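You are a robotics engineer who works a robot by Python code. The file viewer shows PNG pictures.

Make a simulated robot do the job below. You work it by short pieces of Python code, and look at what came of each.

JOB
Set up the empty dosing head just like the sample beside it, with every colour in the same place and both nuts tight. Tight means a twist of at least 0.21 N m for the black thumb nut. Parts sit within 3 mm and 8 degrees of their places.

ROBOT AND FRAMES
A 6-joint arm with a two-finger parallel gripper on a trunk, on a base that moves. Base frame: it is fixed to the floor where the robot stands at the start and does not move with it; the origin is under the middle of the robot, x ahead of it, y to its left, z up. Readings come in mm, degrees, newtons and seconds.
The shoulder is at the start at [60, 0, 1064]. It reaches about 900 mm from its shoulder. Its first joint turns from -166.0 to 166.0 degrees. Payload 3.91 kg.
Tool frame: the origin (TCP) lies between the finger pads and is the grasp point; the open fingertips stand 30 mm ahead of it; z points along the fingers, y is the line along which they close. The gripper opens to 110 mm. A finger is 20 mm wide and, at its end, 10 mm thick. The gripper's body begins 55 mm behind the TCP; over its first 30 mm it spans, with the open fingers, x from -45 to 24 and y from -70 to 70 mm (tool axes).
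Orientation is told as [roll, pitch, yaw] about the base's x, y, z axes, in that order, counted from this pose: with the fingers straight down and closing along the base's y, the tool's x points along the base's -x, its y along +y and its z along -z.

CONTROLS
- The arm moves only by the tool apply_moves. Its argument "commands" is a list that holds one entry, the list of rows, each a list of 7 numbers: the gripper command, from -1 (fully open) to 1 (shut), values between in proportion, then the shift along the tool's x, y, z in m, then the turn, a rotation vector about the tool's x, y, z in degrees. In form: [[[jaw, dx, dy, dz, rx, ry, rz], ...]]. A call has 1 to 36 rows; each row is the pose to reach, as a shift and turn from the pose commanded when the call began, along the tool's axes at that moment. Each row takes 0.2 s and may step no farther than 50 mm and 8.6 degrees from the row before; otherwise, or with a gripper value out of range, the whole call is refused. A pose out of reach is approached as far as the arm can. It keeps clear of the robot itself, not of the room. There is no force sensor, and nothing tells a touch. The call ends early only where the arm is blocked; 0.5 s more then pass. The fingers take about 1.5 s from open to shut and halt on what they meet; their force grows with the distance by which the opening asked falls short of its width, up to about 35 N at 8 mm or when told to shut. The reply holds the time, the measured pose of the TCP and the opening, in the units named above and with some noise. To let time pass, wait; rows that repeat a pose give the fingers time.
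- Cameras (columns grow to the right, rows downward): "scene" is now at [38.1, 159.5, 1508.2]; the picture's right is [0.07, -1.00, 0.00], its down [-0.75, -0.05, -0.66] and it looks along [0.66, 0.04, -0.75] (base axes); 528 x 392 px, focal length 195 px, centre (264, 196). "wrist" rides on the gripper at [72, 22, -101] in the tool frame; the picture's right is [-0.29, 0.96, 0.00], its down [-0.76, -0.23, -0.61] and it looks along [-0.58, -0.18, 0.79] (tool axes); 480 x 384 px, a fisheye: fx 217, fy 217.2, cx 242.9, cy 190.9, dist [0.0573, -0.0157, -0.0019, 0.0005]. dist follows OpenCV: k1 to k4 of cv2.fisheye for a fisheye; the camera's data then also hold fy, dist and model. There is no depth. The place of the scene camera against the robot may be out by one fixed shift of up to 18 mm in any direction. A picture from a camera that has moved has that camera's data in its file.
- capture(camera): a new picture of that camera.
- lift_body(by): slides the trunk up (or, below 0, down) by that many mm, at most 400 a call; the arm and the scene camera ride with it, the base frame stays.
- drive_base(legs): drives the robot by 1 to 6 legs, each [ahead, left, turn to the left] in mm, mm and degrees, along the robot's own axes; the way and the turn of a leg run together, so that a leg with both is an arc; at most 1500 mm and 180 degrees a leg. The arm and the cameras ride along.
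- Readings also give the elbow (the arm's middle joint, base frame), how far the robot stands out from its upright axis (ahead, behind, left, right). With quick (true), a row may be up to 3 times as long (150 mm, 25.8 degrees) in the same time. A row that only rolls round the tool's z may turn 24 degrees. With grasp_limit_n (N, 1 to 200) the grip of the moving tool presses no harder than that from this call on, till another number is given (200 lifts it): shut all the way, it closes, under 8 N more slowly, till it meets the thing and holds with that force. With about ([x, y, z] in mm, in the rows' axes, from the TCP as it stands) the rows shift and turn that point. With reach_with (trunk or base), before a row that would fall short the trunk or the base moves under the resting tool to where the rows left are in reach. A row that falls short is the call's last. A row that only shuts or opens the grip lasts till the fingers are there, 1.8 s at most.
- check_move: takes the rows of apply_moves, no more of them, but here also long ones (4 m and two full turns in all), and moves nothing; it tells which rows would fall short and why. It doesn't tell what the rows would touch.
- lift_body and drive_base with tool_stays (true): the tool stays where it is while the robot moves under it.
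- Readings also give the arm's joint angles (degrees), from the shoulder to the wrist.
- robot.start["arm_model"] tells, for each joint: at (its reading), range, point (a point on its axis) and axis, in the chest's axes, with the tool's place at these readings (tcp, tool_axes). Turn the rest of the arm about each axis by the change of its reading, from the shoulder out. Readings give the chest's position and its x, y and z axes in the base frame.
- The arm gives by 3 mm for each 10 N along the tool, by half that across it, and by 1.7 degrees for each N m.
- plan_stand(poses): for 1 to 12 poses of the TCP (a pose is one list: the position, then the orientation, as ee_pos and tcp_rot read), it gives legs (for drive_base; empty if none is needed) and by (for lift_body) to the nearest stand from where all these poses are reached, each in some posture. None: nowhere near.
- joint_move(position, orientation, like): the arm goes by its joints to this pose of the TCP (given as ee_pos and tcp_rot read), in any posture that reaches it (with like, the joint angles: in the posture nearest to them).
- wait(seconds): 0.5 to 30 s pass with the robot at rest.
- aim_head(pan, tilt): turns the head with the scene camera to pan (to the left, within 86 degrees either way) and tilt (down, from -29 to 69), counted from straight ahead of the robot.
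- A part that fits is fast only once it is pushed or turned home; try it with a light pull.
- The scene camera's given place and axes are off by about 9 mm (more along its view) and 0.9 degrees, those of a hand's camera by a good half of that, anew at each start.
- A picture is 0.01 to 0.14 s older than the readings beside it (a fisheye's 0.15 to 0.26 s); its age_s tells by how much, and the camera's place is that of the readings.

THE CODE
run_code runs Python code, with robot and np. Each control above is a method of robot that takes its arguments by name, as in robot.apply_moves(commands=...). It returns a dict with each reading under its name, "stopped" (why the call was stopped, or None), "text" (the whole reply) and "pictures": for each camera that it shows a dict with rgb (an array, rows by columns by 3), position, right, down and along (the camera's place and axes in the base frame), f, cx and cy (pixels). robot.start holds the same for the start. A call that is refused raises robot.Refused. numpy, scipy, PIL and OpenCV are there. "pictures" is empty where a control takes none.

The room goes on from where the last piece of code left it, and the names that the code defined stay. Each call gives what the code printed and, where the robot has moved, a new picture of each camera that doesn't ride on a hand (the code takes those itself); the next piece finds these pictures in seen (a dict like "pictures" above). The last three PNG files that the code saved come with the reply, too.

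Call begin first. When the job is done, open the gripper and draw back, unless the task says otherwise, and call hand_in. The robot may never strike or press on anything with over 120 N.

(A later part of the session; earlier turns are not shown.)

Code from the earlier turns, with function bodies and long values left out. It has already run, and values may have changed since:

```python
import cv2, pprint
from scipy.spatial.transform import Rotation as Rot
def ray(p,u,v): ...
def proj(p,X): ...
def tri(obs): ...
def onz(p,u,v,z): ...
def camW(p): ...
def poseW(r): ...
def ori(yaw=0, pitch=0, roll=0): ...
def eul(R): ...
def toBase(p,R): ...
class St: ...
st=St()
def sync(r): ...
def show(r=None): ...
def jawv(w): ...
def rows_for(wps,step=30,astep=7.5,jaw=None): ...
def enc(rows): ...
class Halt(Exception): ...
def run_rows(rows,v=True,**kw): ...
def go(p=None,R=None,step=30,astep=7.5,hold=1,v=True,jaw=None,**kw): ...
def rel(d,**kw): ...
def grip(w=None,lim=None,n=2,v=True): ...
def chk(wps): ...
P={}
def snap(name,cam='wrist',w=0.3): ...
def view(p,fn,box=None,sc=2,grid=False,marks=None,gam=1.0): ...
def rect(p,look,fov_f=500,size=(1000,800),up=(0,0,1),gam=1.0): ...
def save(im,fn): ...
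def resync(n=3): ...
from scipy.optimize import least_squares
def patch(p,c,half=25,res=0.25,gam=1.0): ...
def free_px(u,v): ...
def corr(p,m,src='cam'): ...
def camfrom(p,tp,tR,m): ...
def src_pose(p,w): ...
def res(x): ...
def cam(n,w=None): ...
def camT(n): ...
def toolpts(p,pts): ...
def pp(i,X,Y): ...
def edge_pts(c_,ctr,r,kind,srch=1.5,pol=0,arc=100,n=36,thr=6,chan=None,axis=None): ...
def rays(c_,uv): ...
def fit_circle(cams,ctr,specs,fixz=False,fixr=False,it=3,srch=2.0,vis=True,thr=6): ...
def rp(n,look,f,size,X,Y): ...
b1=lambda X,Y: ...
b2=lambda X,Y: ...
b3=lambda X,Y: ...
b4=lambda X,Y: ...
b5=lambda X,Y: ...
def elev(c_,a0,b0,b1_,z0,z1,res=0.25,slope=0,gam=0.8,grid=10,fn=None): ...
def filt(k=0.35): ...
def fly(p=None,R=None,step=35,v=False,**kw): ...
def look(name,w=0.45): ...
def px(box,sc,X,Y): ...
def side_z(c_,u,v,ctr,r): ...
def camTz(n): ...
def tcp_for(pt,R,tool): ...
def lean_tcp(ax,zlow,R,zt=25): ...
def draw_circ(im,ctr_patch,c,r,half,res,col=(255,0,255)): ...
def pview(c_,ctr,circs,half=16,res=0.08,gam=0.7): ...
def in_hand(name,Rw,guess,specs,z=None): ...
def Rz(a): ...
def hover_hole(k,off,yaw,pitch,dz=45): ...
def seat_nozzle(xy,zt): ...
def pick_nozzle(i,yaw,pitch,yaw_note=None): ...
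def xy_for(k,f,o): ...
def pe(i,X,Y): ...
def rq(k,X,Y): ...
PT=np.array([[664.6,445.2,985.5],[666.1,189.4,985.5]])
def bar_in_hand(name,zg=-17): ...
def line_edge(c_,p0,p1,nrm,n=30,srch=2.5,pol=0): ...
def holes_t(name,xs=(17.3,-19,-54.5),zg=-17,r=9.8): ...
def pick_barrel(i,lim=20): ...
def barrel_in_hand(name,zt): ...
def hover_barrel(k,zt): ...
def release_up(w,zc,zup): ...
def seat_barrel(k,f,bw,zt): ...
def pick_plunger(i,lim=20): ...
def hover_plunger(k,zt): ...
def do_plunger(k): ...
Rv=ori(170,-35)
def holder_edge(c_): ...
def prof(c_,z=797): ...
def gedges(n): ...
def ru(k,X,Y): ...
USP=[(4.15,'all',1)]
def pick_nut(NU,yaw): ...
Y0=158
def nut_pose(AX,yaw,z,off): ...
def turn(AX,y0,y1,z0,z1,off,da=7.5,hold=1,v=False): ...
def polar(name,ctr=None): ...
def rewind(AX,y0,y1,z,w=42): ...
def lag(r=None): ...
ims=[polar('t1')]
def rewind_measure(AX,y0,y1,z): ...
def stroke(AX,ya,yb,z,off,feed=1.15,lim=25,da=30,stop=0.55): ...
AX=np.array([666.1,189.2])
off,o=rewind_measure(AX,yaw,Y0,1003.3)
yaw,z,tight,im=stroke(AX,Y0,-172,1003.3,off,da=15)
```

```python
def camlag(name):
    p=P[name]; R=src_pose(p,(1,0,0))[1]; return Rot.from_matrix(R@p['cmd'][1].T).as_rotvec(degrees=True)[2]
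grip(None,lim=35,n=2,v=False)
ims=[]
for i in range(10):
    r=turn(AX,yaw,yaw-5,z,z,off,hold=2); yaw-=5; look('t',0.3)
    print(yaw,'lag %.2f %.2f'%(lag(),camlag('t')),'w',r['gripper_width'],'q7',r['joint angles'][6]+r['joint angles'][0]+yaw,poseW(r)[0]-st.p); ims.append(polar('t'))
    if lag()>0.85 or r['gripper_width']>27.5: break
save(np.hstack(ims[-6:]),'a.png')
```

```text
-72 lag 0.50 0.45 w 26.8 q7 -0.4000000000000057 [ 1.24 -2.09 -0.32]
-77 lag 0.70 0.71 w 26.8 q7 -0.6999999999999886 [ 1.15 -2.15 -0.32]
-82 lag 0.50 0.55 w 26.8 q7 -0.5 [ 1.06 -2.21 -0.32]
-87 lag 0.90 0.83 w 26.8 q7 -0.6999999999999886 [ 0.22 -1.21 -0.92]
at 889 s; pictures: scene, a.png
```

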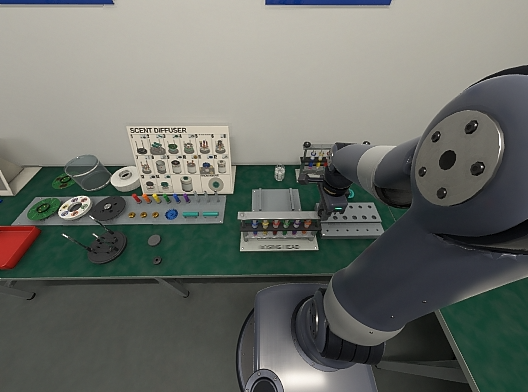

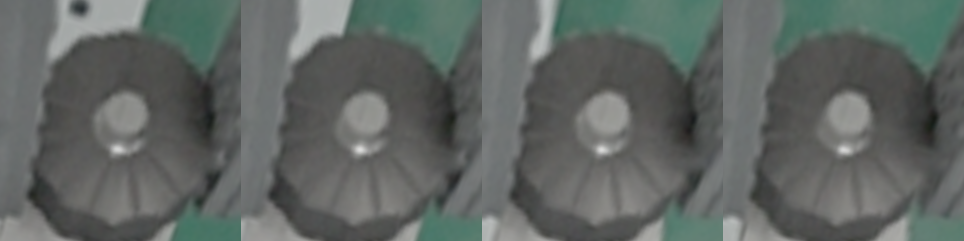

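```python
look('y0'); print('held',lag(),camlag('y0'))
grip(42,n=1); look('y1'); print('open',lag(),camlag('y1'))
st.r=robot.wait(seconds=0.5); print(lag())
# true turn of the hand between the two pictures, from the bench's features
def img_yaw(n0,n1):
    a,b=camTz(n0),camTz(n1)
    s_=cv2.SIFT_create(contrastThreshold=0.01)
    m=np.zeros((384,480),np.uint8); m[5:125,110:400]=255; m[125:200,310:440]=255; m[90:200,70:170]=255
    g=[cv2.resize(cv2.cvtColor(x['rgb'],cv2.COLOR_RGB2GRAY),None,fx=1,fy=1) for x in (a,b)]
    p0=cv2.goodFeaturesToTrack(g[0],120,0.02,6,mask=m)
    p1,ok,err=cv2.calcOpticalFlowPyrLK(g[0],g[1],p0,None,winSize=(15,15),maxLevel=2)
    k=ok.ravel()==1; r0=rays(a,p0[k,0]); r1=rays(b,p1[k,0])
    def f(x): return (Rot.from_rotvec(x,degrees=True).apply(r1)-r0).ravel()*217
    s2=least_squares(f,np.zeros(3),loss='cauchy',f_scale=0.3); return s2.x,np.median(np.abs(s2.fun)),k.sum()
print(img_yaw('y0','y1'))
go([st.p[0],st.p[1],1065],step=12,hold=2)
```

```text
held 0.9003451819466666 0.8252667628919571
t 890.3 p [ 666.68  189.89 1000.6 ] rpy [  0.   -0.3 -87.3] err [ 1.03  0.71 -1.92] w 41.9 q [6.6, 12.0, 0.0, 113.4, -0.3, 54.4, 80.7] 
open -0.29999931460988194 -0.26885767023791307
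-0.299737439068276
(array([ 0.3 ,  0.29, -1.22]), np.float64(0.2557039310559509), np.int64(73))
t 892.6 p [ 666.23  189.59 1063.  ] rpy [  0.1  -0.3 -87.3] err [ 0.58  0.41 -2.  ] w 41.9 q [6.6, 5.5, 0.0, 107.6, -0.3, 66.6, 80.6]
at 893 s; pictures: scene
```

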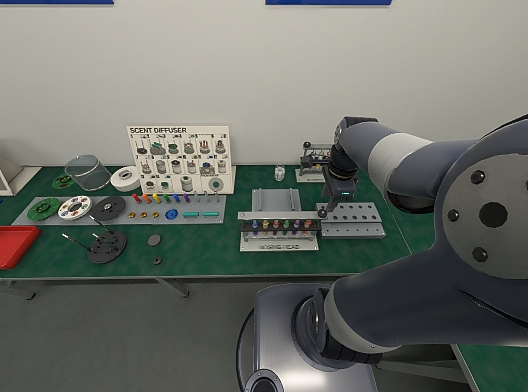

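```python
filt(0.5)
fly(None,ori(0)); fly((620,560,1065),ori(60)); 
fly((610,750,960),ori(90),v=True); grip(110,n=1,v=False); snap('x0')
fly((630,745,900),ori(45),step=25,v=True); snap('x1')
view('x0','a.png',sc=2,gam=0.7,grid=20); view('x1','b.png',sc=2,gam=0.7,grid=20)
```

```text
t 901.1 p [611.19 750.55 959.5 ] rpy [ 0.   0.2 90.1] err [ 1.19  0.55 -0.5 ] w 41.9 q [-65.0, 52.7, 0.0, 57.2, -0.1, 70.2, -25.3] 
t 904.3 p [630.61 744.17 900.  ] rpy [-0.1 -0.1 44.7] err [ 0.61 -0.83  0.  ] w 109.9 q [-63.0, 57.9, 0.0, 58.5, -0.1, 63.6, 18.1]
at 904 s; pictures: scene, a.png, b.png
```

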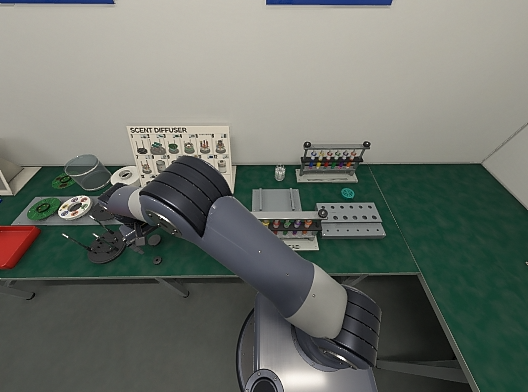

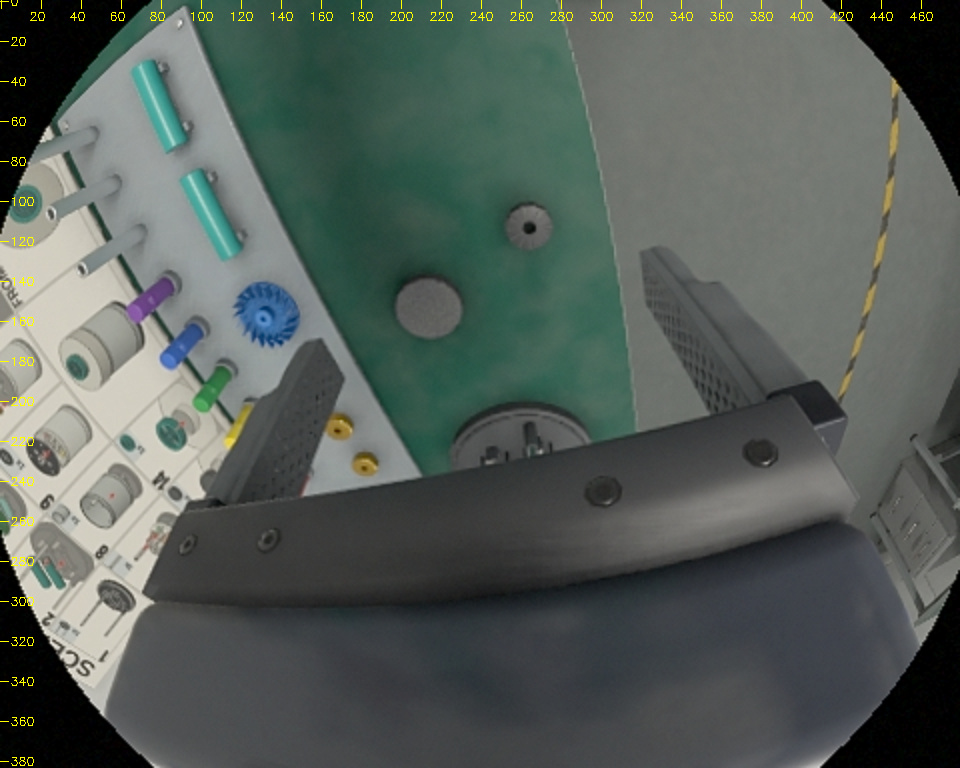

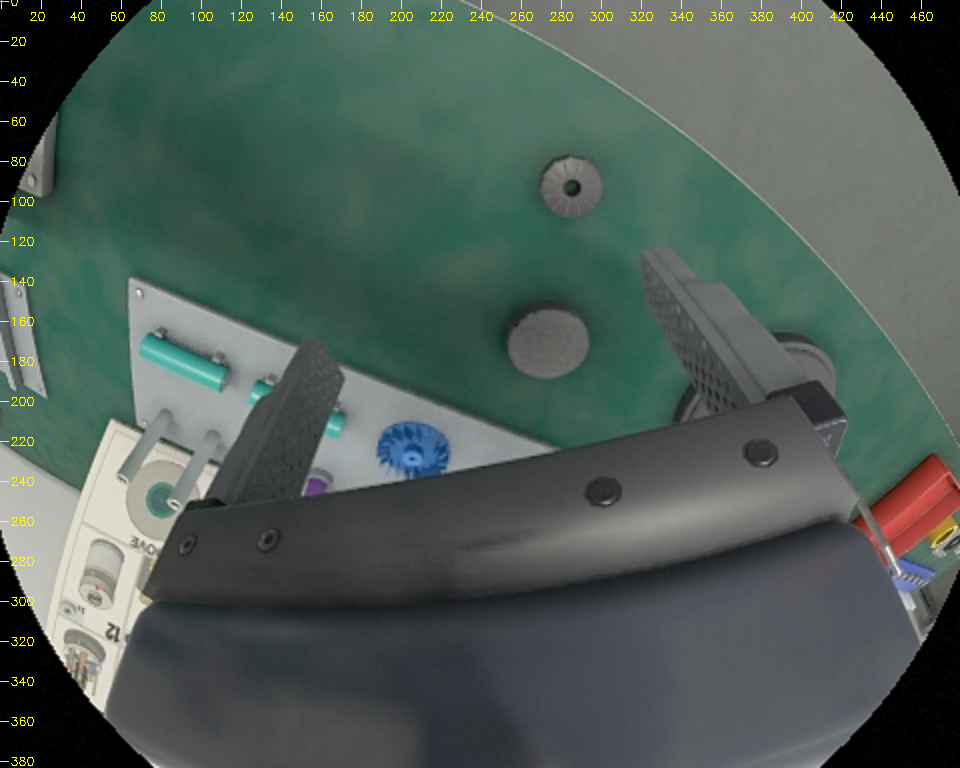

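```python
XC=[cam('x0'),cam('x1')]
t=tri([(XC[0],264.2,113.5),(XC[1],285.5,93.5)]);print(t)
o=fit_circle(XC,[t[0][0],t[0][1],794.6],USP,vis=False,thr=2,fixz=True);print(o)
print(fit_circle(XC,o[0],[(14.3,'out',0)],vis=False,thr=2,fixz=True))
NU2=o[0]
fly([NU2[0],NU2[1],900],ori(90),step=25)
zt,noff,im=pick_nut(NU2,90); save(im,'a.png'); print(zt,noff)
```

```text
(array([586.05, 767.33, 799.48]), [0.4, 0.4])
(array([586.34, 768.61, 794.6 ]), array([4.14]), 0.19, 76)
(array([586.54, 768.71, 794.6 ]), array([14.05]), 0.21, 76)
t 908.9 p [586.23 768.61 849.2 ] rpy [ 0.   0.  90.3] err [-0.11  0.01 -0.4 ] w 45.5 q [-68.0, 63.1, 0.0, 57.9, -0.1, 58.9, -22.4] 
nut (array([586.97, 768.64, 794.6 ]), array([4.15]), 0.1, 40) [586.34 768.61 794.6 ]
t 910.6 p [587.76 768.64 813.4 ] rpy [ 0.   0.  90.3] err [ 0.34 -0.   -0.2 ] w 45.5 q [-67.9, 66.9, 0.0, 57.4, -0.1, 55.7, -22.6] 
before (array([ -0.3 ,   0.52, -19.  ]), array([4.15]), 0.07, 40)
t 912.4 p [588.17 769.55 813.  ] rpy [ 0.2 -0.2 89.9] err [ 0.75  0.91 -0.6 ] w 27.1 q [-67.8, 66.8, 0.0, 57.5, 0.2, 55.5, -22.3] 
t 914.9 p [585.99 767.84 874.5 ] rpy [ 0.2 -0.1 89.9] err [-1.43 -0.8   0.9 ] w 27.1 q [-67.8, 60.7, 0.0, 58.0, 0.1, 61.1, -22.2] 
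t1 (array([ -0.56,   0.64, -18.83]), array([4.15]), 0.08, 40)
t2 (array([ -0.55,   0.6 , -18.83]), array([4.15]), 0.11, 40)
18.8316600594153 [ -0.55   0.6  -18.83]
at 915 s; pictures: scene, a.png
```

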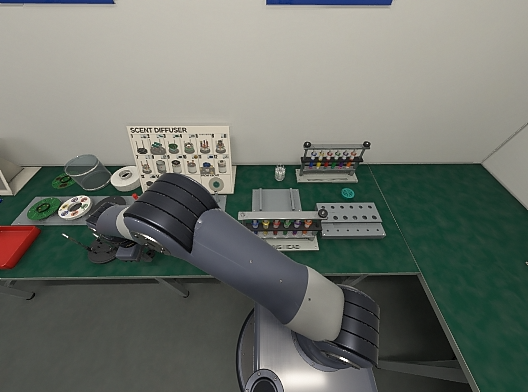

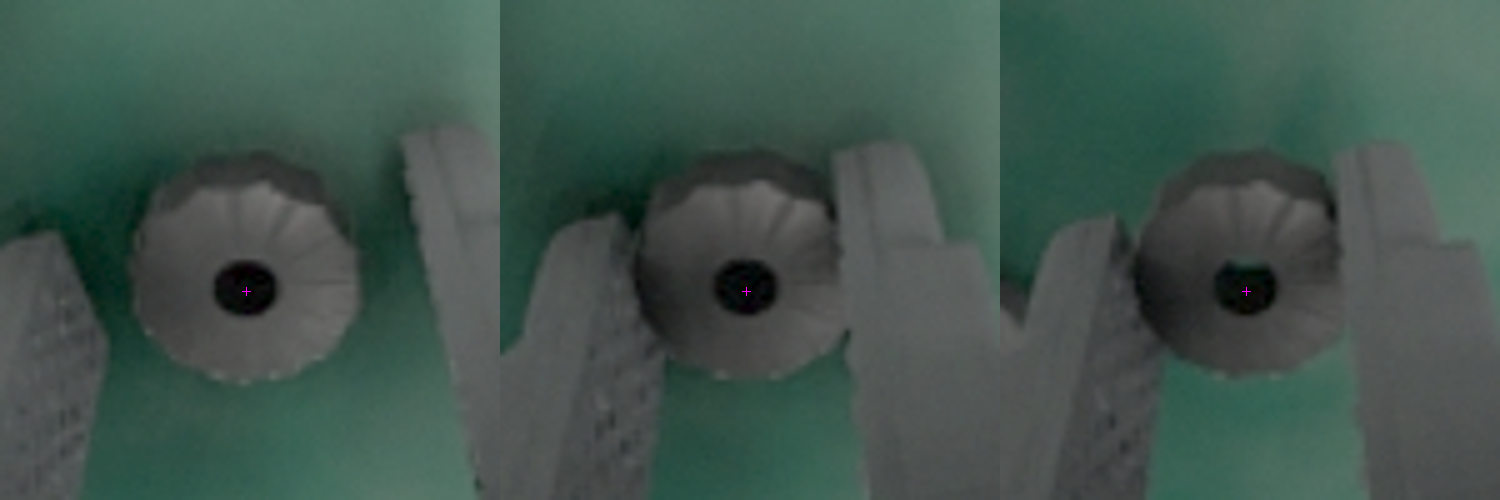

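```python
fly([st.p[0],st.p[1],1075],step=25)
Y0=200
fly([664.6,445.2,1075],ori(90),step=30); fly(None,ori(150)); fly(None,ori(Y0))
fly([664.6,445.2,1062],v=True); c=look('w0')
a=pview(c,PT[0],[(PT[0],3.0),(PT[0],4)],half=12,res=0.04,gam=0.9)
fly(np.array([664.6,445.2,1026])+Rz(Y0)@[24,0,0],step=10,v=True); c=look('w1')
print(fit_circle([c],PT[0],[(2.9,'all',0)],fixz=True,fixr=True,vis=False,srch=1.2,thr=2))
b=pview(c,PT[0],[(PT[0],3.0),(PT[0],4)],half=12,res=0.04,gam=0.9)
print(fit_circle([camTz('w1')],noff,USP,fixz=True,fixr=True,vis=False,thr=2))
save(np.hstack([a,b,cv2.resize(view(c,None,(180,80,300,200),5,gam=0.7),(601,601))]),'a.png')
```

```text
t 925.3 p [ 663.95  447.72 1061.1 ] rpy [   0.     0.1 -160. ] err [-0.65  2.52 -0.9 ] w 27.1 q [-36.4, 15.9, 0.0, 96.3, -0.1, 67.7, -163.7] 
t 926.8 p [ 641.13  436.46 1025.8 ] rpy [   0.     0.1 -160. ] err [-0.91 -0.54 -0.2 ] w 27.1 q [-37.4, 15.4, 0.0, 104.0, -0.1, 60.5, -162.7] 
(array([665.41, 445.56, 985.5 ]), array([2.9]), 0.09, 40)
(array([ -0.51,   0.72, -18.83]), array([4.15]), 0.41, 40)
at 927 s; pictures: scene, a.png
```

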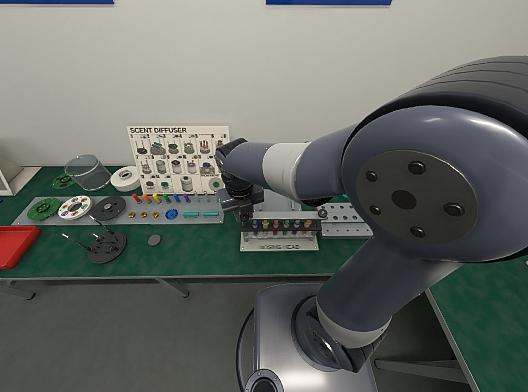

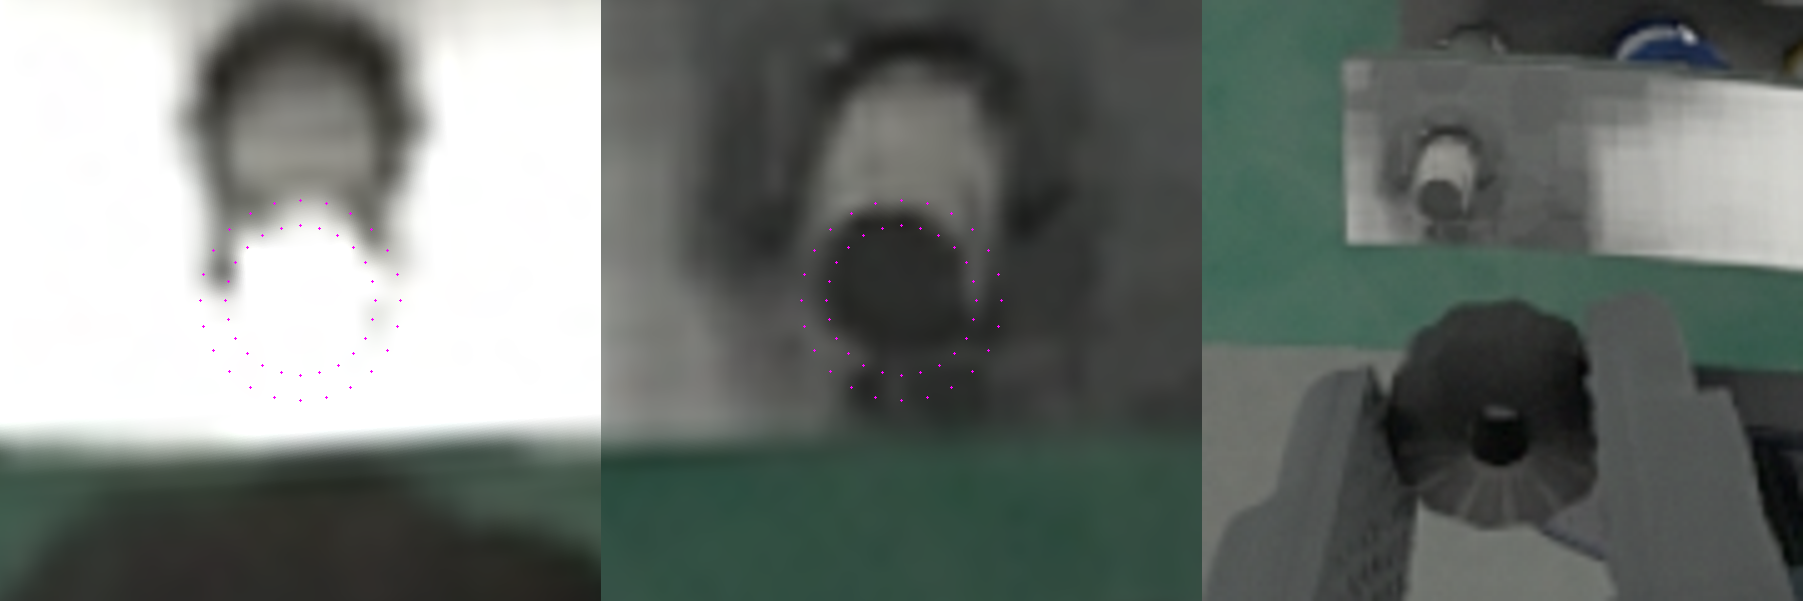

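```python
AX=np.array([665.15,445.4]); off=np.array([-0.53,0.6])
go(*nut_pose(AX,Y0,1024,off),step=5,hold=2)
ims=[]
for z in (1019,1016,1013,1010.5,1008.5,1006.8):
    r=go(*nut_pose(AX,Y0,z,off),step=1.5,hold=2); look('t'); print(fit_circle([camTz('t')],noff,USP,fixz=True,fixr=True,vis=False,thr=2))
    ims.append(view('t',None,(195,110,285,200),3,gam=0.7))
    if poseW(r)[0][2]-z>2.0: print('touch'); break
save(np.hstack(ims),'a.png')
```

```text
t 928.3 p [ 662.25  446.12 1024.3 ] rpy [   0.     0.1 -160. ] err [-2.19  0.33  0.3 ] w 27.1 q [-36.3, 18.9, 0.0, 99.9, -0.1, 61.0, -163.8] 
t 929.6 p [ 665.12  446.13 1020.  ] rpy [   0.1    0.2 -160. ] err [0.67 0.35 1.  ] w 27.1 q [-36.4, 19.3, 0.0, 100.2, -0.2, 60.3, -163.6] 
(array([ -0.54,   0.55, -18.83]), array([4.15]), 0.78, 40)
t 930.5 p [ 664.1   444.68 1017.7 ] rpy [   0.2    0.4 -160.1] err [-0.34 -1.1   1.7 ] w 26.9 q [-36.3, 19.6, 0.0, 100.5, -0.2, 59.7, -163.7] 
(array([ -0.54,   0.59, -18.83]), array([4.15]), 0.92, 39)
t 931.4 p [ 664.64  446.44 1013.2 ] rpy [   0.1    0.1 -160.1] err [0.19 0.65 0.2 ] w 26.9 q [-36.2, 20.0, 0.0, 100.6, 0.0, 59.3, -163.9] 
(array([ -0.64,   0.7 , -18.83]), array([4.15]), 0.2, 40)
t 932.3 p [ 663.97  444.34 1012.9 ] rpy [   0.1    0.2 -160.1] err [-0.47 -1.44  2.4 ] w 26.9 q [-36.3, 20.1, 0.0, 100.9, -0.1, 58.7, -163.8] 
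(array([ -0.56,   0.76, -18.83]), array([4.15]), 0.38, 32)
touch
at 932 s; pictures: scene, a.png
```

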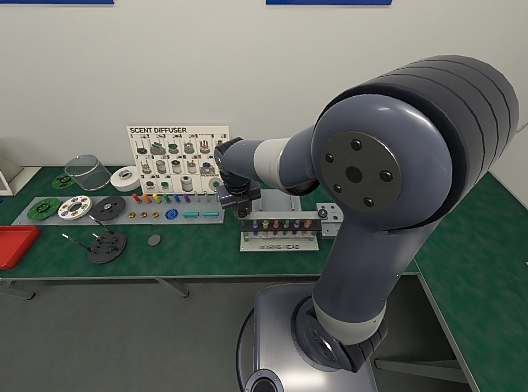

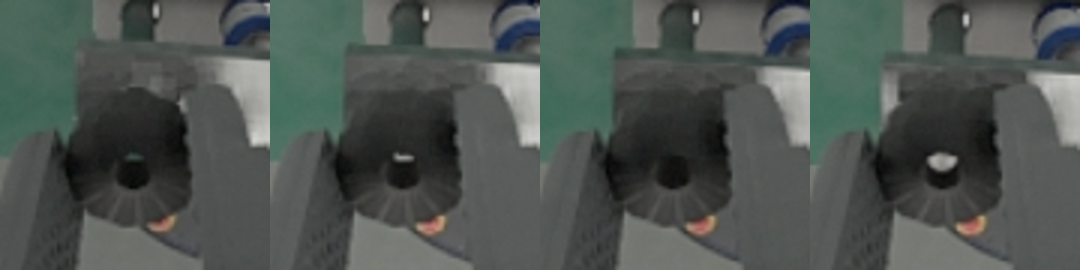

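```python
ims=[]
for z in (1008.5,1006.8):
    r=go(*nut_pose(AX,Y0,z,off),step=1.5,hold=2); look('t')
    ims.append(view('t',None,(195,110,285,200),4,gam=0.7))
save(np.hstack(ims),'a.png')
```

```text
t 933.2 p [ 665.02  445.19 1010.1 ] rpy [   0.1    0.2 -160.1] err [ 0.57 -0.59  1.6 ] w 26.8 q [-36.2, 20.4, 0.0, 101.0, -0.1, 58.4, -163.8] 
t 934.1 p [ 665.02  445.19 1010.1 ] rpy [   0.     0.2 -160.1] err [ 0.57 -0.59  3.3 ] w 26.8 q [-36.2, 20.4, 0.0, 101.0, 0.0, 58.3, -163.8]
at 934 s; pictures: scene, a.png
```

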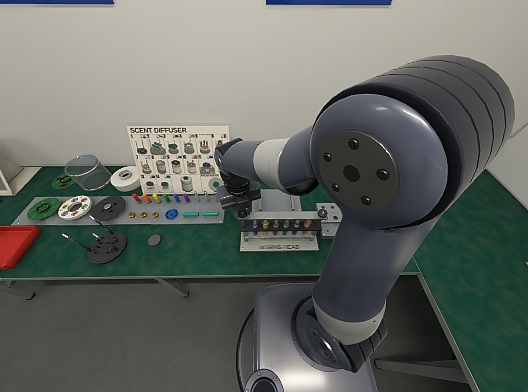

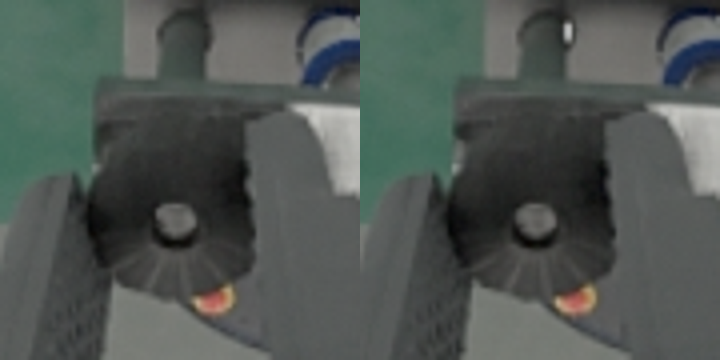

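```python
ims=[]; z=1007.5; yaw=Y0
go(*nut_pose(AX,Y0,z,off),hold=0,v=False)
for i in range(6):
    r=turn(AX,yaw,yaw-55,z,z-0.25,off); z-=0.25; yaw-=55; show(); look('t',0.3); ims.append(polar('t'))
save(np.hstack(ims),'a.png'); print(yaw,z)
r=go(*nut_pose(AX,yaw,1011,off),step=1.5,hold=2)
r=go(*nut_pose(AX,yaw,1008,off),step=1.5,hold=1)
```

```text
t 936.4 p [ 664.98  444.87 1009.9 ] rpy [ -0.3   0.2 144.8] err [-0.08 -1.32  2.65] w 26.8 q [-36.2, 20.4, 0.0, 101.0, -0.1, 58.3, -108.8] 
t 938.3 p [ 664.69  444.81 1009.7 ] rpy [-0.4  0.2 90. ] err [-1.06 -1.12  2.7 ] w 26.8 q [-36.3, 20.5, 0.0, 101.0, -0.3, 58.4, -53.6] 
t 940.2 p [ 664.65  445.   1008.5 ] rpy [-0.1  0.  35.2] err [-1.28 -0.21  1.75] w 26.8 q [-36.1, 20.6, 0.0, 100.9, 0.0, 58.5, 0.8] 
t 942.1 p [ 664.68  445.32 1008.2 ] rpy [ -0.2   0.1 -20.1] err [-0.76  0.66  1.7 ] w 26.8 q [-36.1, 20.7, 0.0, 100.8, 0.1, 58.7, 56.0] 
t 944.0 p [ 664.93  445.58 1008.  ] rpy [ -0.2   0.1 -75. ] err [0.22 0.85 1.75] w 26.8 q [-36.0, 20.7, 0.0, 100.8, 0.3, 58.6, 110.7] 
t 945.9 p [ 665.69  445.85 1008.4 ] rpy [  -0.2    0.2 -129.9] err [1.34 0.47 2.4 ] w 26.8 q [-36.0, 20.6, 0.0, 101.0, 0.4, 58.3, 165.7] 
-130 1006.0
t 947.2 p [ 665.69  445.85 1008.4 ] rpy [  -0.2    0.1 -130. ] err [ 1.34  0.47 -2.6 ] w 26.8 q [-36.1, 20.5, 0.0, 101.1, 0.3, 58.3, 165.8] 
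t 947.9 p [ 665.69  445.85 1008.4 ] rpy [  -0.2    0.1 -130. ] err [1.34 0.47 0.4 ] w 26.8 q [-36.1, 20.6, 0.0, 101.0, 0.3, 58.3, 165.9]
at 948 s; pictures: scene, a.png
```

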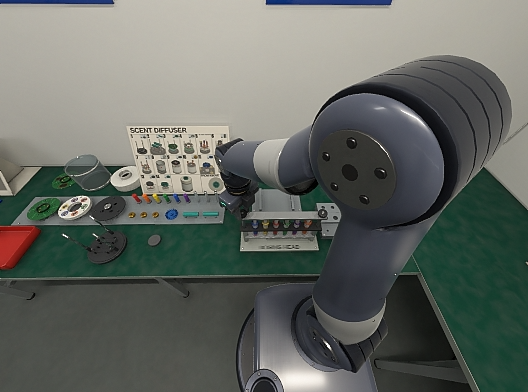

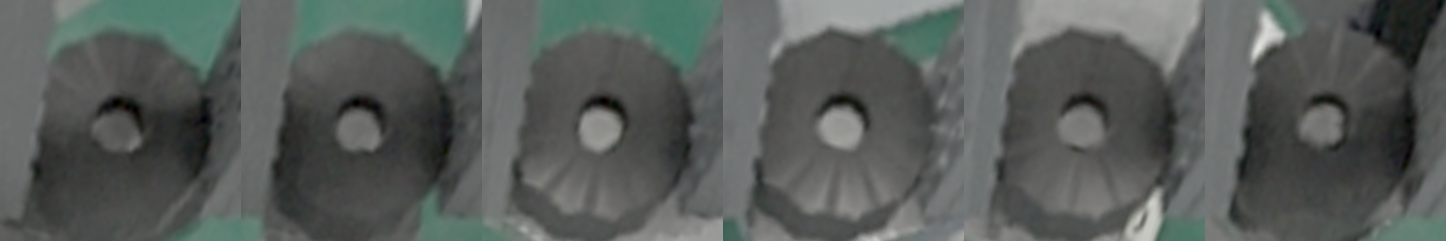

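```python
AX=np.array([665.0,445.4]); outs=[]
for z0 in (1007.3,1005.8,1004.4):
    off,o=rewind_measure(AX,yaw,Y0,z0)
    yaw,z,tight,im=stroke(AX,Y0,-130,z0,off,feed=1.3); outs.append(im); print(yaw,z,tight)
    if tight: break
save(np.hstack([x[:,-482:] for x in outs]),'a.png')
```

```text
nut top (array([665.02, 445.2 , 986.72]), array([14.3]), 0.33, 148)
[(170.0, -0.0, 28.8, 0.4), (140.0, 0.1, 28.8, 0.4), (110.0, -0.0, 28.8, 0.5), (80.0, 0.1, 28.8, 0.5), (50.0, -0.2, 28.8, -0.6), (20.0, -0.1, 28.8, -0.6), (-10.0, -0.0, 28.8, -0.6), (-40.0, -0.0, 28.8, -0.6), (-70.0, -0.2, 28.8, 0.5), (-100.0, 0.1, 28.8, 0.5), (-130.0, -0.2, 28.8, 0.5)]
-130 1005.9999999999999 False
nut top (array([664.86, 445.71, 984.66]), array([14.3]), 0.51, 147)
[(170.0, -0.1, 28.7, 1.3), (140.0, -0.2, 28.7, -0.7), (110.0, -0.1, 28.7, -0.6), (80.0, -0.1, 28.7, -0.6), (50.0, -0.0, 28.7, -0.6), (20.0, 0.0, 28.7, -0.6), (-10.0, -0.2, 28.7, -0.6), (-40.0, -0.2, 28.7, 1.3), (-70.0, -0.2, 28.7, 1.4), (-100.0, -0.1, 28.7, 1.4), (-130.0, -0.1, 28.7, 1.4)]
-130 1004.4999999999999 False
nut top (array([665.14, 445.16, 983.57]), array([14.3]), 0.37, 148)
[(170.0, 0.1, 27.1, 1.2), (140.0, 0.0, 27.1, 1.2), (110.0, -0.1, 27.1, 1.3), (80.0, -0.1, 27.1, 1.3), (50.0, 0.1, 27.1, 1.3), (20.0, 0.2, 27.1, 1.6), (-10.0, -0.1, 27.1, 1.6), (-40.0, -0.3, 27.1, 1.6), (-70.0, -0.1, 27.1, 1.7), (-100.0, 0.0, 27.1, 1.7), (-130.0, 0.0, 27.1, 1.8)]
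-130 1003.0999999999999 False
at 1023 s; pictures: scene, a.png
```

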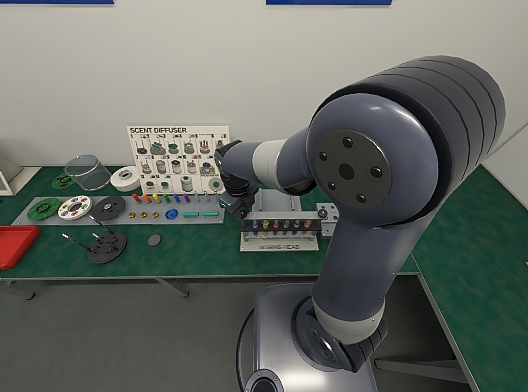

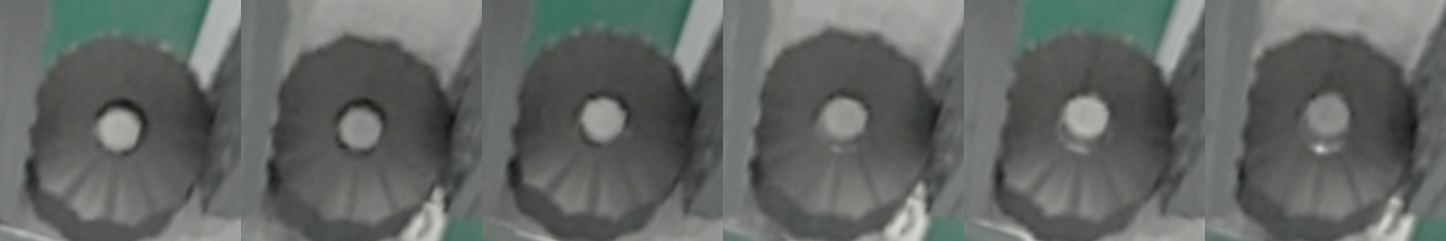

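```python
off,o=rewind_measure(AX,yaw,Y0,1003.0)
yaw,z,tight,im=stroke(AX,Y0,-130,1003.0,off,feed=1.2,da=15,lim=35); save(im,'a.png'); print(yaw,z,tight)
```

```text
nut top (array([664.88, 445.04, 982.58]), array([14.3]), 0.46, 147)
[(185.0, 0.2, 28.3, 1.7), (170.0, -0.2, 27.3, 1.8), (155.0, 0.4, 26.9, 1.8), (140.0, 0.2, 26.9, 1.8), (125.0, 0.5, 26.8, 1.6), (110.0, 0.4, 26.8, 1.6), (95.0, 0.9, 26.8, 1.6)]
95 1002.6181818181822 True
at 1040 s; pictures: scene, a.png
```

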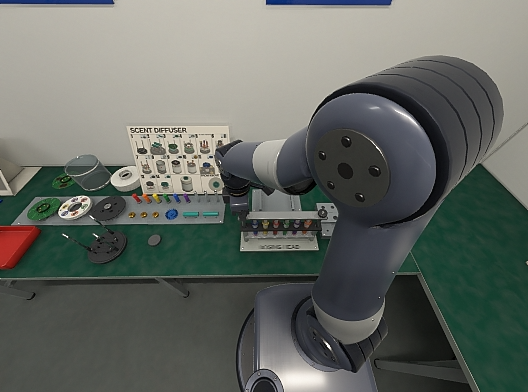

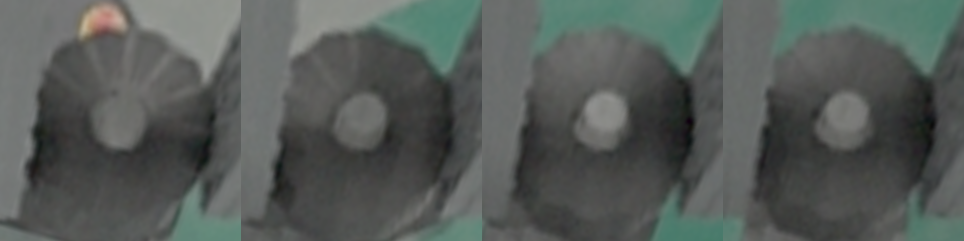

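```python
for i in range(3):
    r=turn(AX,yaw,yaw-4,z,z,off,hold=2); yaw-=4; look('t',0.3)
    print(yaw,'lag %.2f %.2f'%(lag(),camlag('t')),'w',r['gripper_width'],poseW(r)[0]-st.p)
    if lag()>1.05 or r['gripper_width']>27.5: break
look('y0'); print('held',lag(),camlag('y0'))
grip(42,n=1); look('y1'); print('open',lag(),camlag('y1'))
print(img_yaw('y0','y1'))
go([st.p[0],st.p[1],1065],step=12,hold=2); filt()
```

```text
91 lag 0.80 0.79 w 26.8 [-0.93  0.18  1.58]
87 lag 0.90 0.94 w 26.8 [-0.93  0.21  1.58]
83 lag 0.80 0.91 w 26.8 [-0.93  0.24  1.58]
held 0.7996493095154638 0.910369436222666
t 1043.0 p [ 664.33  445.96 1004.  ] rpy [ 0.1  0.1 82.9] err [-1.11  0.61  1.38] w 41.8 q [-36.2, 21.2, 0.0, 101.1, 0.0, 58.0, -46.9] 
open -0.1000872156930374 -0.1456773251131457
(array([ 0.15, -0.25, -0.92]), np.float64(0.10311557748949929), np.int64(59))
t 1044.7 p [ 665.13  445.11 1065.1 ] rpy [ 0.1  0.1 82.8] err [-0.31 -0.23  0.1 ] w 41.8 q [-36.1, 15.7, 0.0, 95.8, 0.0, 68.8, -46.9]
at 1045 s; pictures: scene
```

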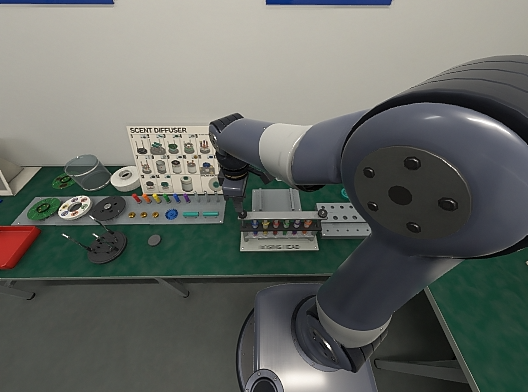

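```python
grip(110,n=1,v=False)
fly((790,318,1065),ori(90)); fly((790,318,1065),ori(170)); fly((790,318,1065),Rv)
fly((785,330,1030),Rv,step=20,v=True); snap('v3')
fly((775,440,965),ori(175,-50),step=20,v=True); snap('v4')
fly((775,200,965),ori(160,-50),step=20,v=True); snap('v5')
elev(cam('v3'),664.5,477,157,770,1000,slope=0.0058,fn='a.png')
a=elev(cam('v4'),664.6,475,415,940,1000,res=0.125,gam=0.7); b=elev(cam('v5'),666.1,219,159,940,1000,res=0.125,gam=0.7); s_=elev(cam('b2'),1016.6,217,157,940,1000,res=0.125,gam=0.7)
save(np.hstack([a,b,s_]),'b.png')
```

```text
t 1053.9 p [ 783.56  328.42 1030.4 ] rpy [ -0.1 -35.  169.8] err [-1.44 -1.58  0.4 ] w 110.2 q [-8.7, 44.9, 0.0, 65.4, 11.1, 103.1, -161.9] 
t 1055.7 p [773.22 441.54 963.3 ] rpy [ -0.1 -50.  174.9] err [-1.78  1.54 -1.7 ] w 110.2 q [-19.7, 61.6, 0.0, 52.7, 20.0, 111.6, -156.1] 
t 1058.8 p [776.6 198.9 965.5] rpy [ -0.1 -50.1 160.1] err [ 1.6 -1.1  0.5] w 110.2 q [8.1, 56.5, 0.0, 63.2, 9.5, 109.5, -169.3]
at 1059 s; pictures: scene, a.png, b.png
```

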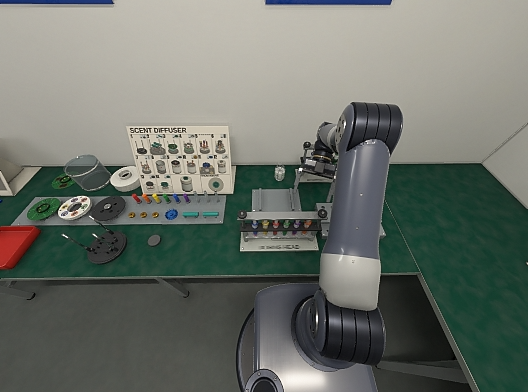

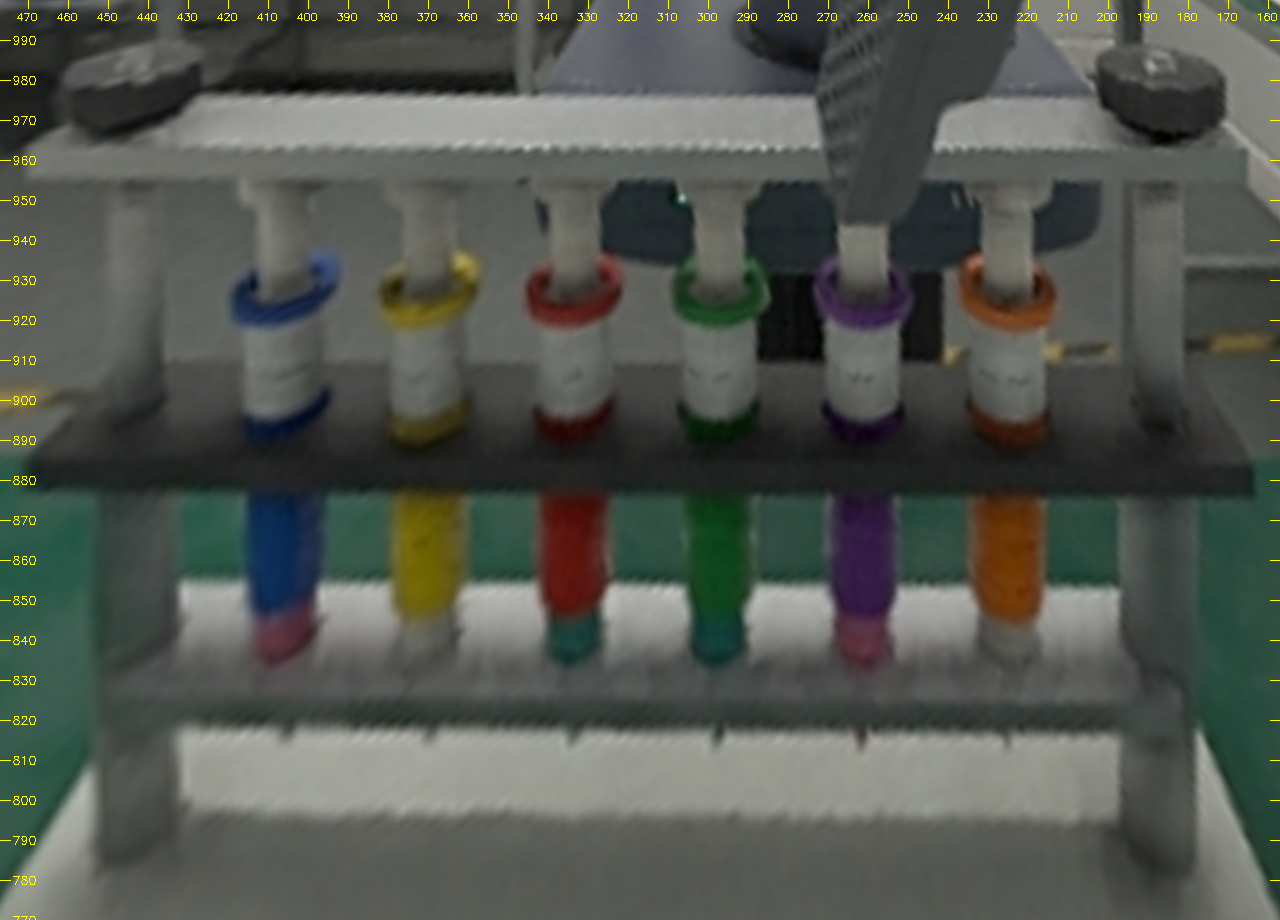

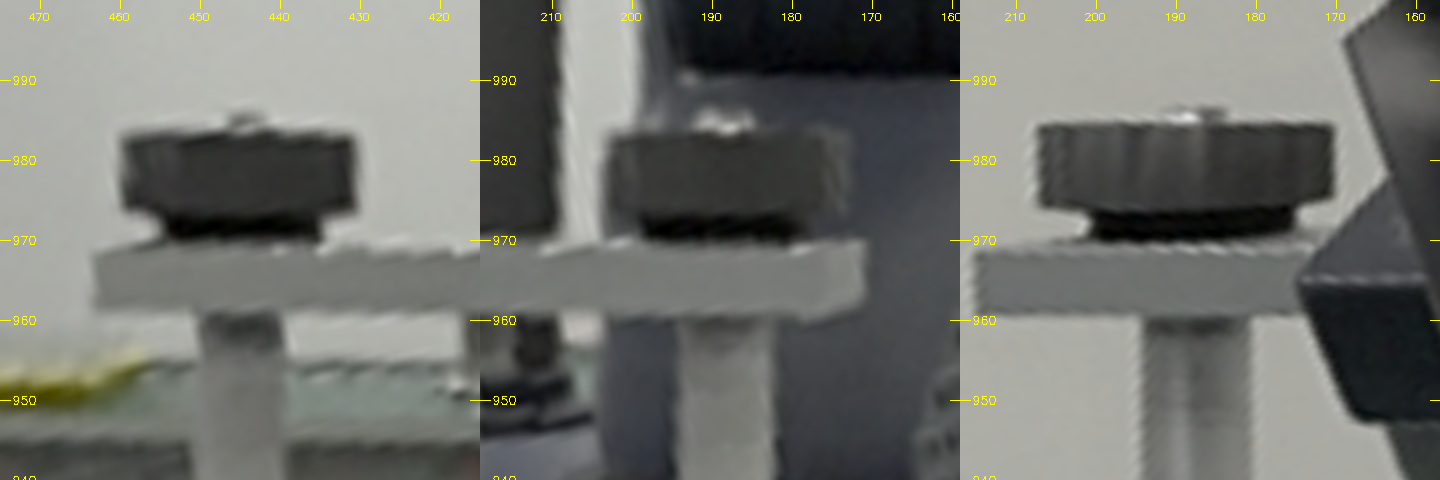

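```python
fly((790,200,1075),ori(160,-20),step=20); fly((760,200,1075),ori(90)); grip(42,n=1,v=False)
fly(None,ori(0)); AX=np.array([666.1,189.3]); off=np.array([0,0.45])
fly(*nut_pose(AX,-85,1075,off)); go(*nut_pose(AX,-85,1003,off),step=10,hold=2); print('free',lag()); look('t0')
grip(None,lim=35,n=1); st.r=robot.wait(seconds=0.5); show(); yaw=-85
for i in range(5):
    r=turn(AX,yaw,yaw-1.5,1003,1003,off,hold=2); yaw-=1.5; print(yaw,'lag %.2f'%lag(),r['gripper_width'])
    if lag()>0.7: break
look('y0'); grip(42,n=1,v=False); look('y1'); print('open',lag(),img_yaw('y0','y1'))
go([st.p[0],st.p[1],1075],step=12,hold=2); filt()
grip(110,n=1,v=False)
fly(None,ori(0)); fly((690,318,1100),ori(0)); snap('z0'); view('z0','a.png',sc=2.2,gam=0.8)
fly((640,-20,1150),ori(0),v=True)
r=robot.aim_head(pan=0,tilt=48); snap('z1','scene'); view('z1','b.png',(130,135,400,300),5,gam=0.85)
```

```text
t 1072.5 p [ 664.71  189.97 1002.4 ] rpy [  0.1  -0.1 -84.8] err [-0.94  0.71 -0.6 ] w 41.7 q [7.0, 11.7, 0.0, 113.4, -0.1, 54.8, 77.7] 
free 0.20008716492345105
t 1073.3 p [ 665.44  189.   1003.1 ] rpy [  0.2  -0.1 -84.8] err [-0.21 -0.26  0.1 ] w 26.7 q [6.9, 11.8, 0.0, 113.3, -0.1, 54.7, 77.8] 
t 1073.8 p [ 665.44  189.   1003.1 ] rpy [  0.2  -0.1 -84.8] err [-0.21 -0.26  0.1 ] w 26.7 q [6.9, 11.8, 0.0, 113.3, -0.1, 54.7, 77.8] 
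-86.5 lag 1.00 26.7
open -0.0999998984608376 (array([ 0.01, -0.12, -1.15]), np.float64(0.18721273802221497), np.int64(67))
t 1077.7 p [ 667.18  188.05 1073.9 ] rpy [  0.   -0.2 -86.6] err [ 1.53 -1.22 -1.1 ] w 41.6 q [6.9, 4.9, 0.0, 106.3, -0.1, 68.7, 79.6] 
t 1086.4 p [ 640.02  -18.6  1149.1 ] rpy [ 0.   0.1 -0.1] err [ 0.02  1.4  -0.9 ] w 110.0 q [41.5, 11.0, 0.0, 86.1, 0.0, 83.0, -41.7]
at 1087 s; pictures: scene, a.png, b.png
```

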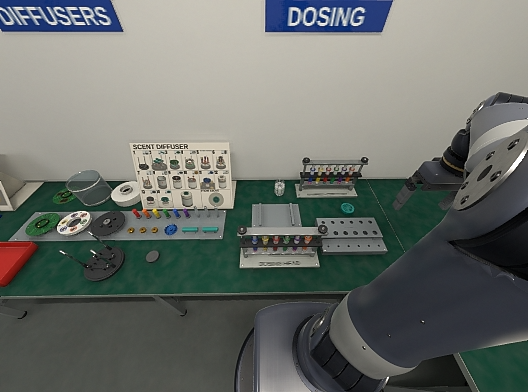

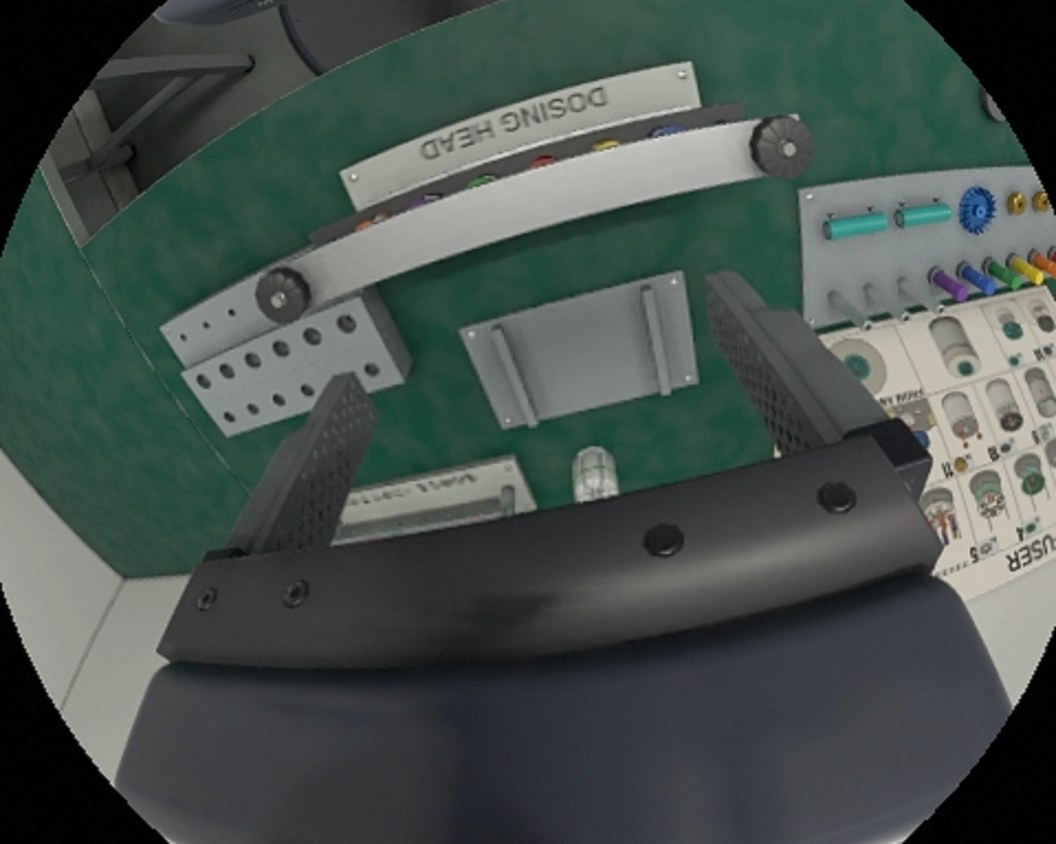

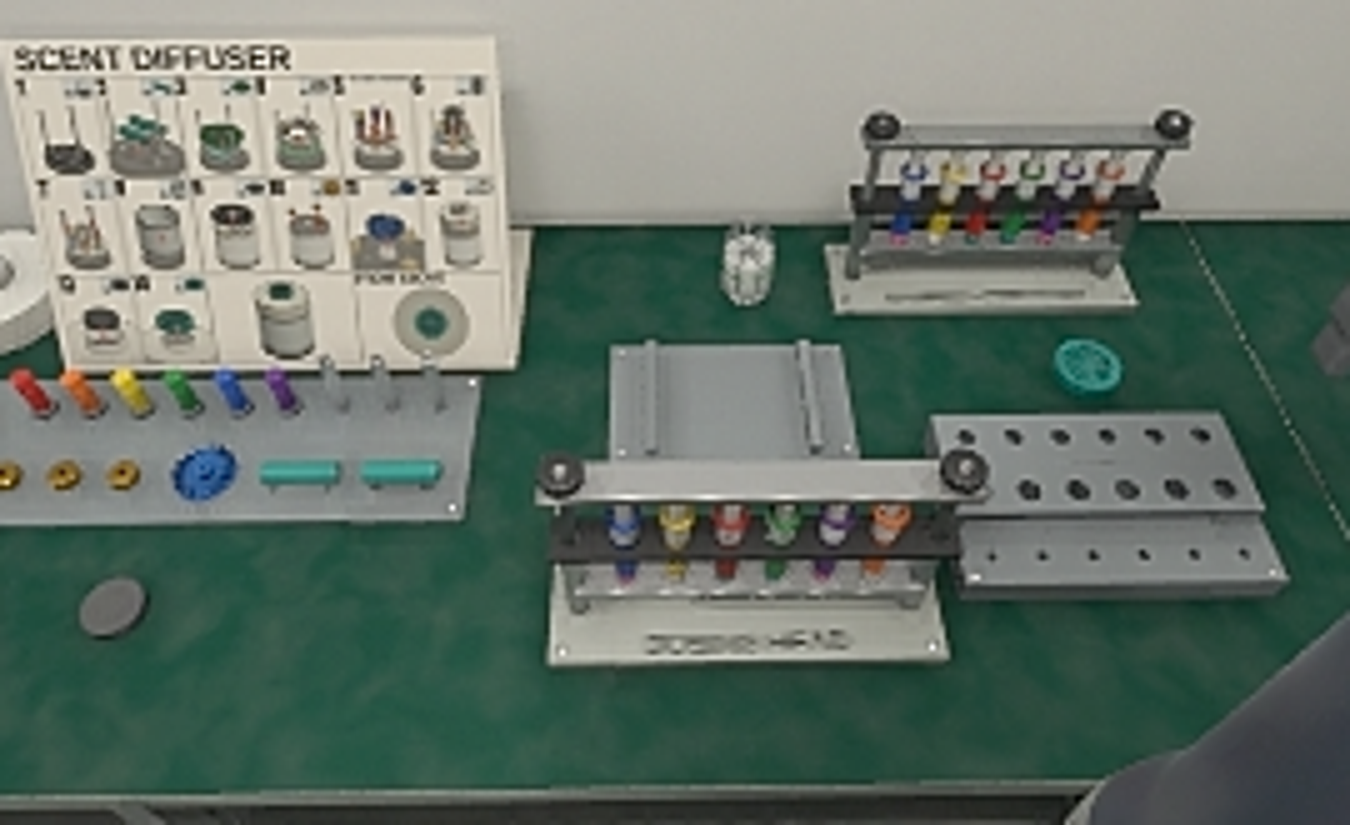

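Request:
hand_in()

```text
Handed in.
```

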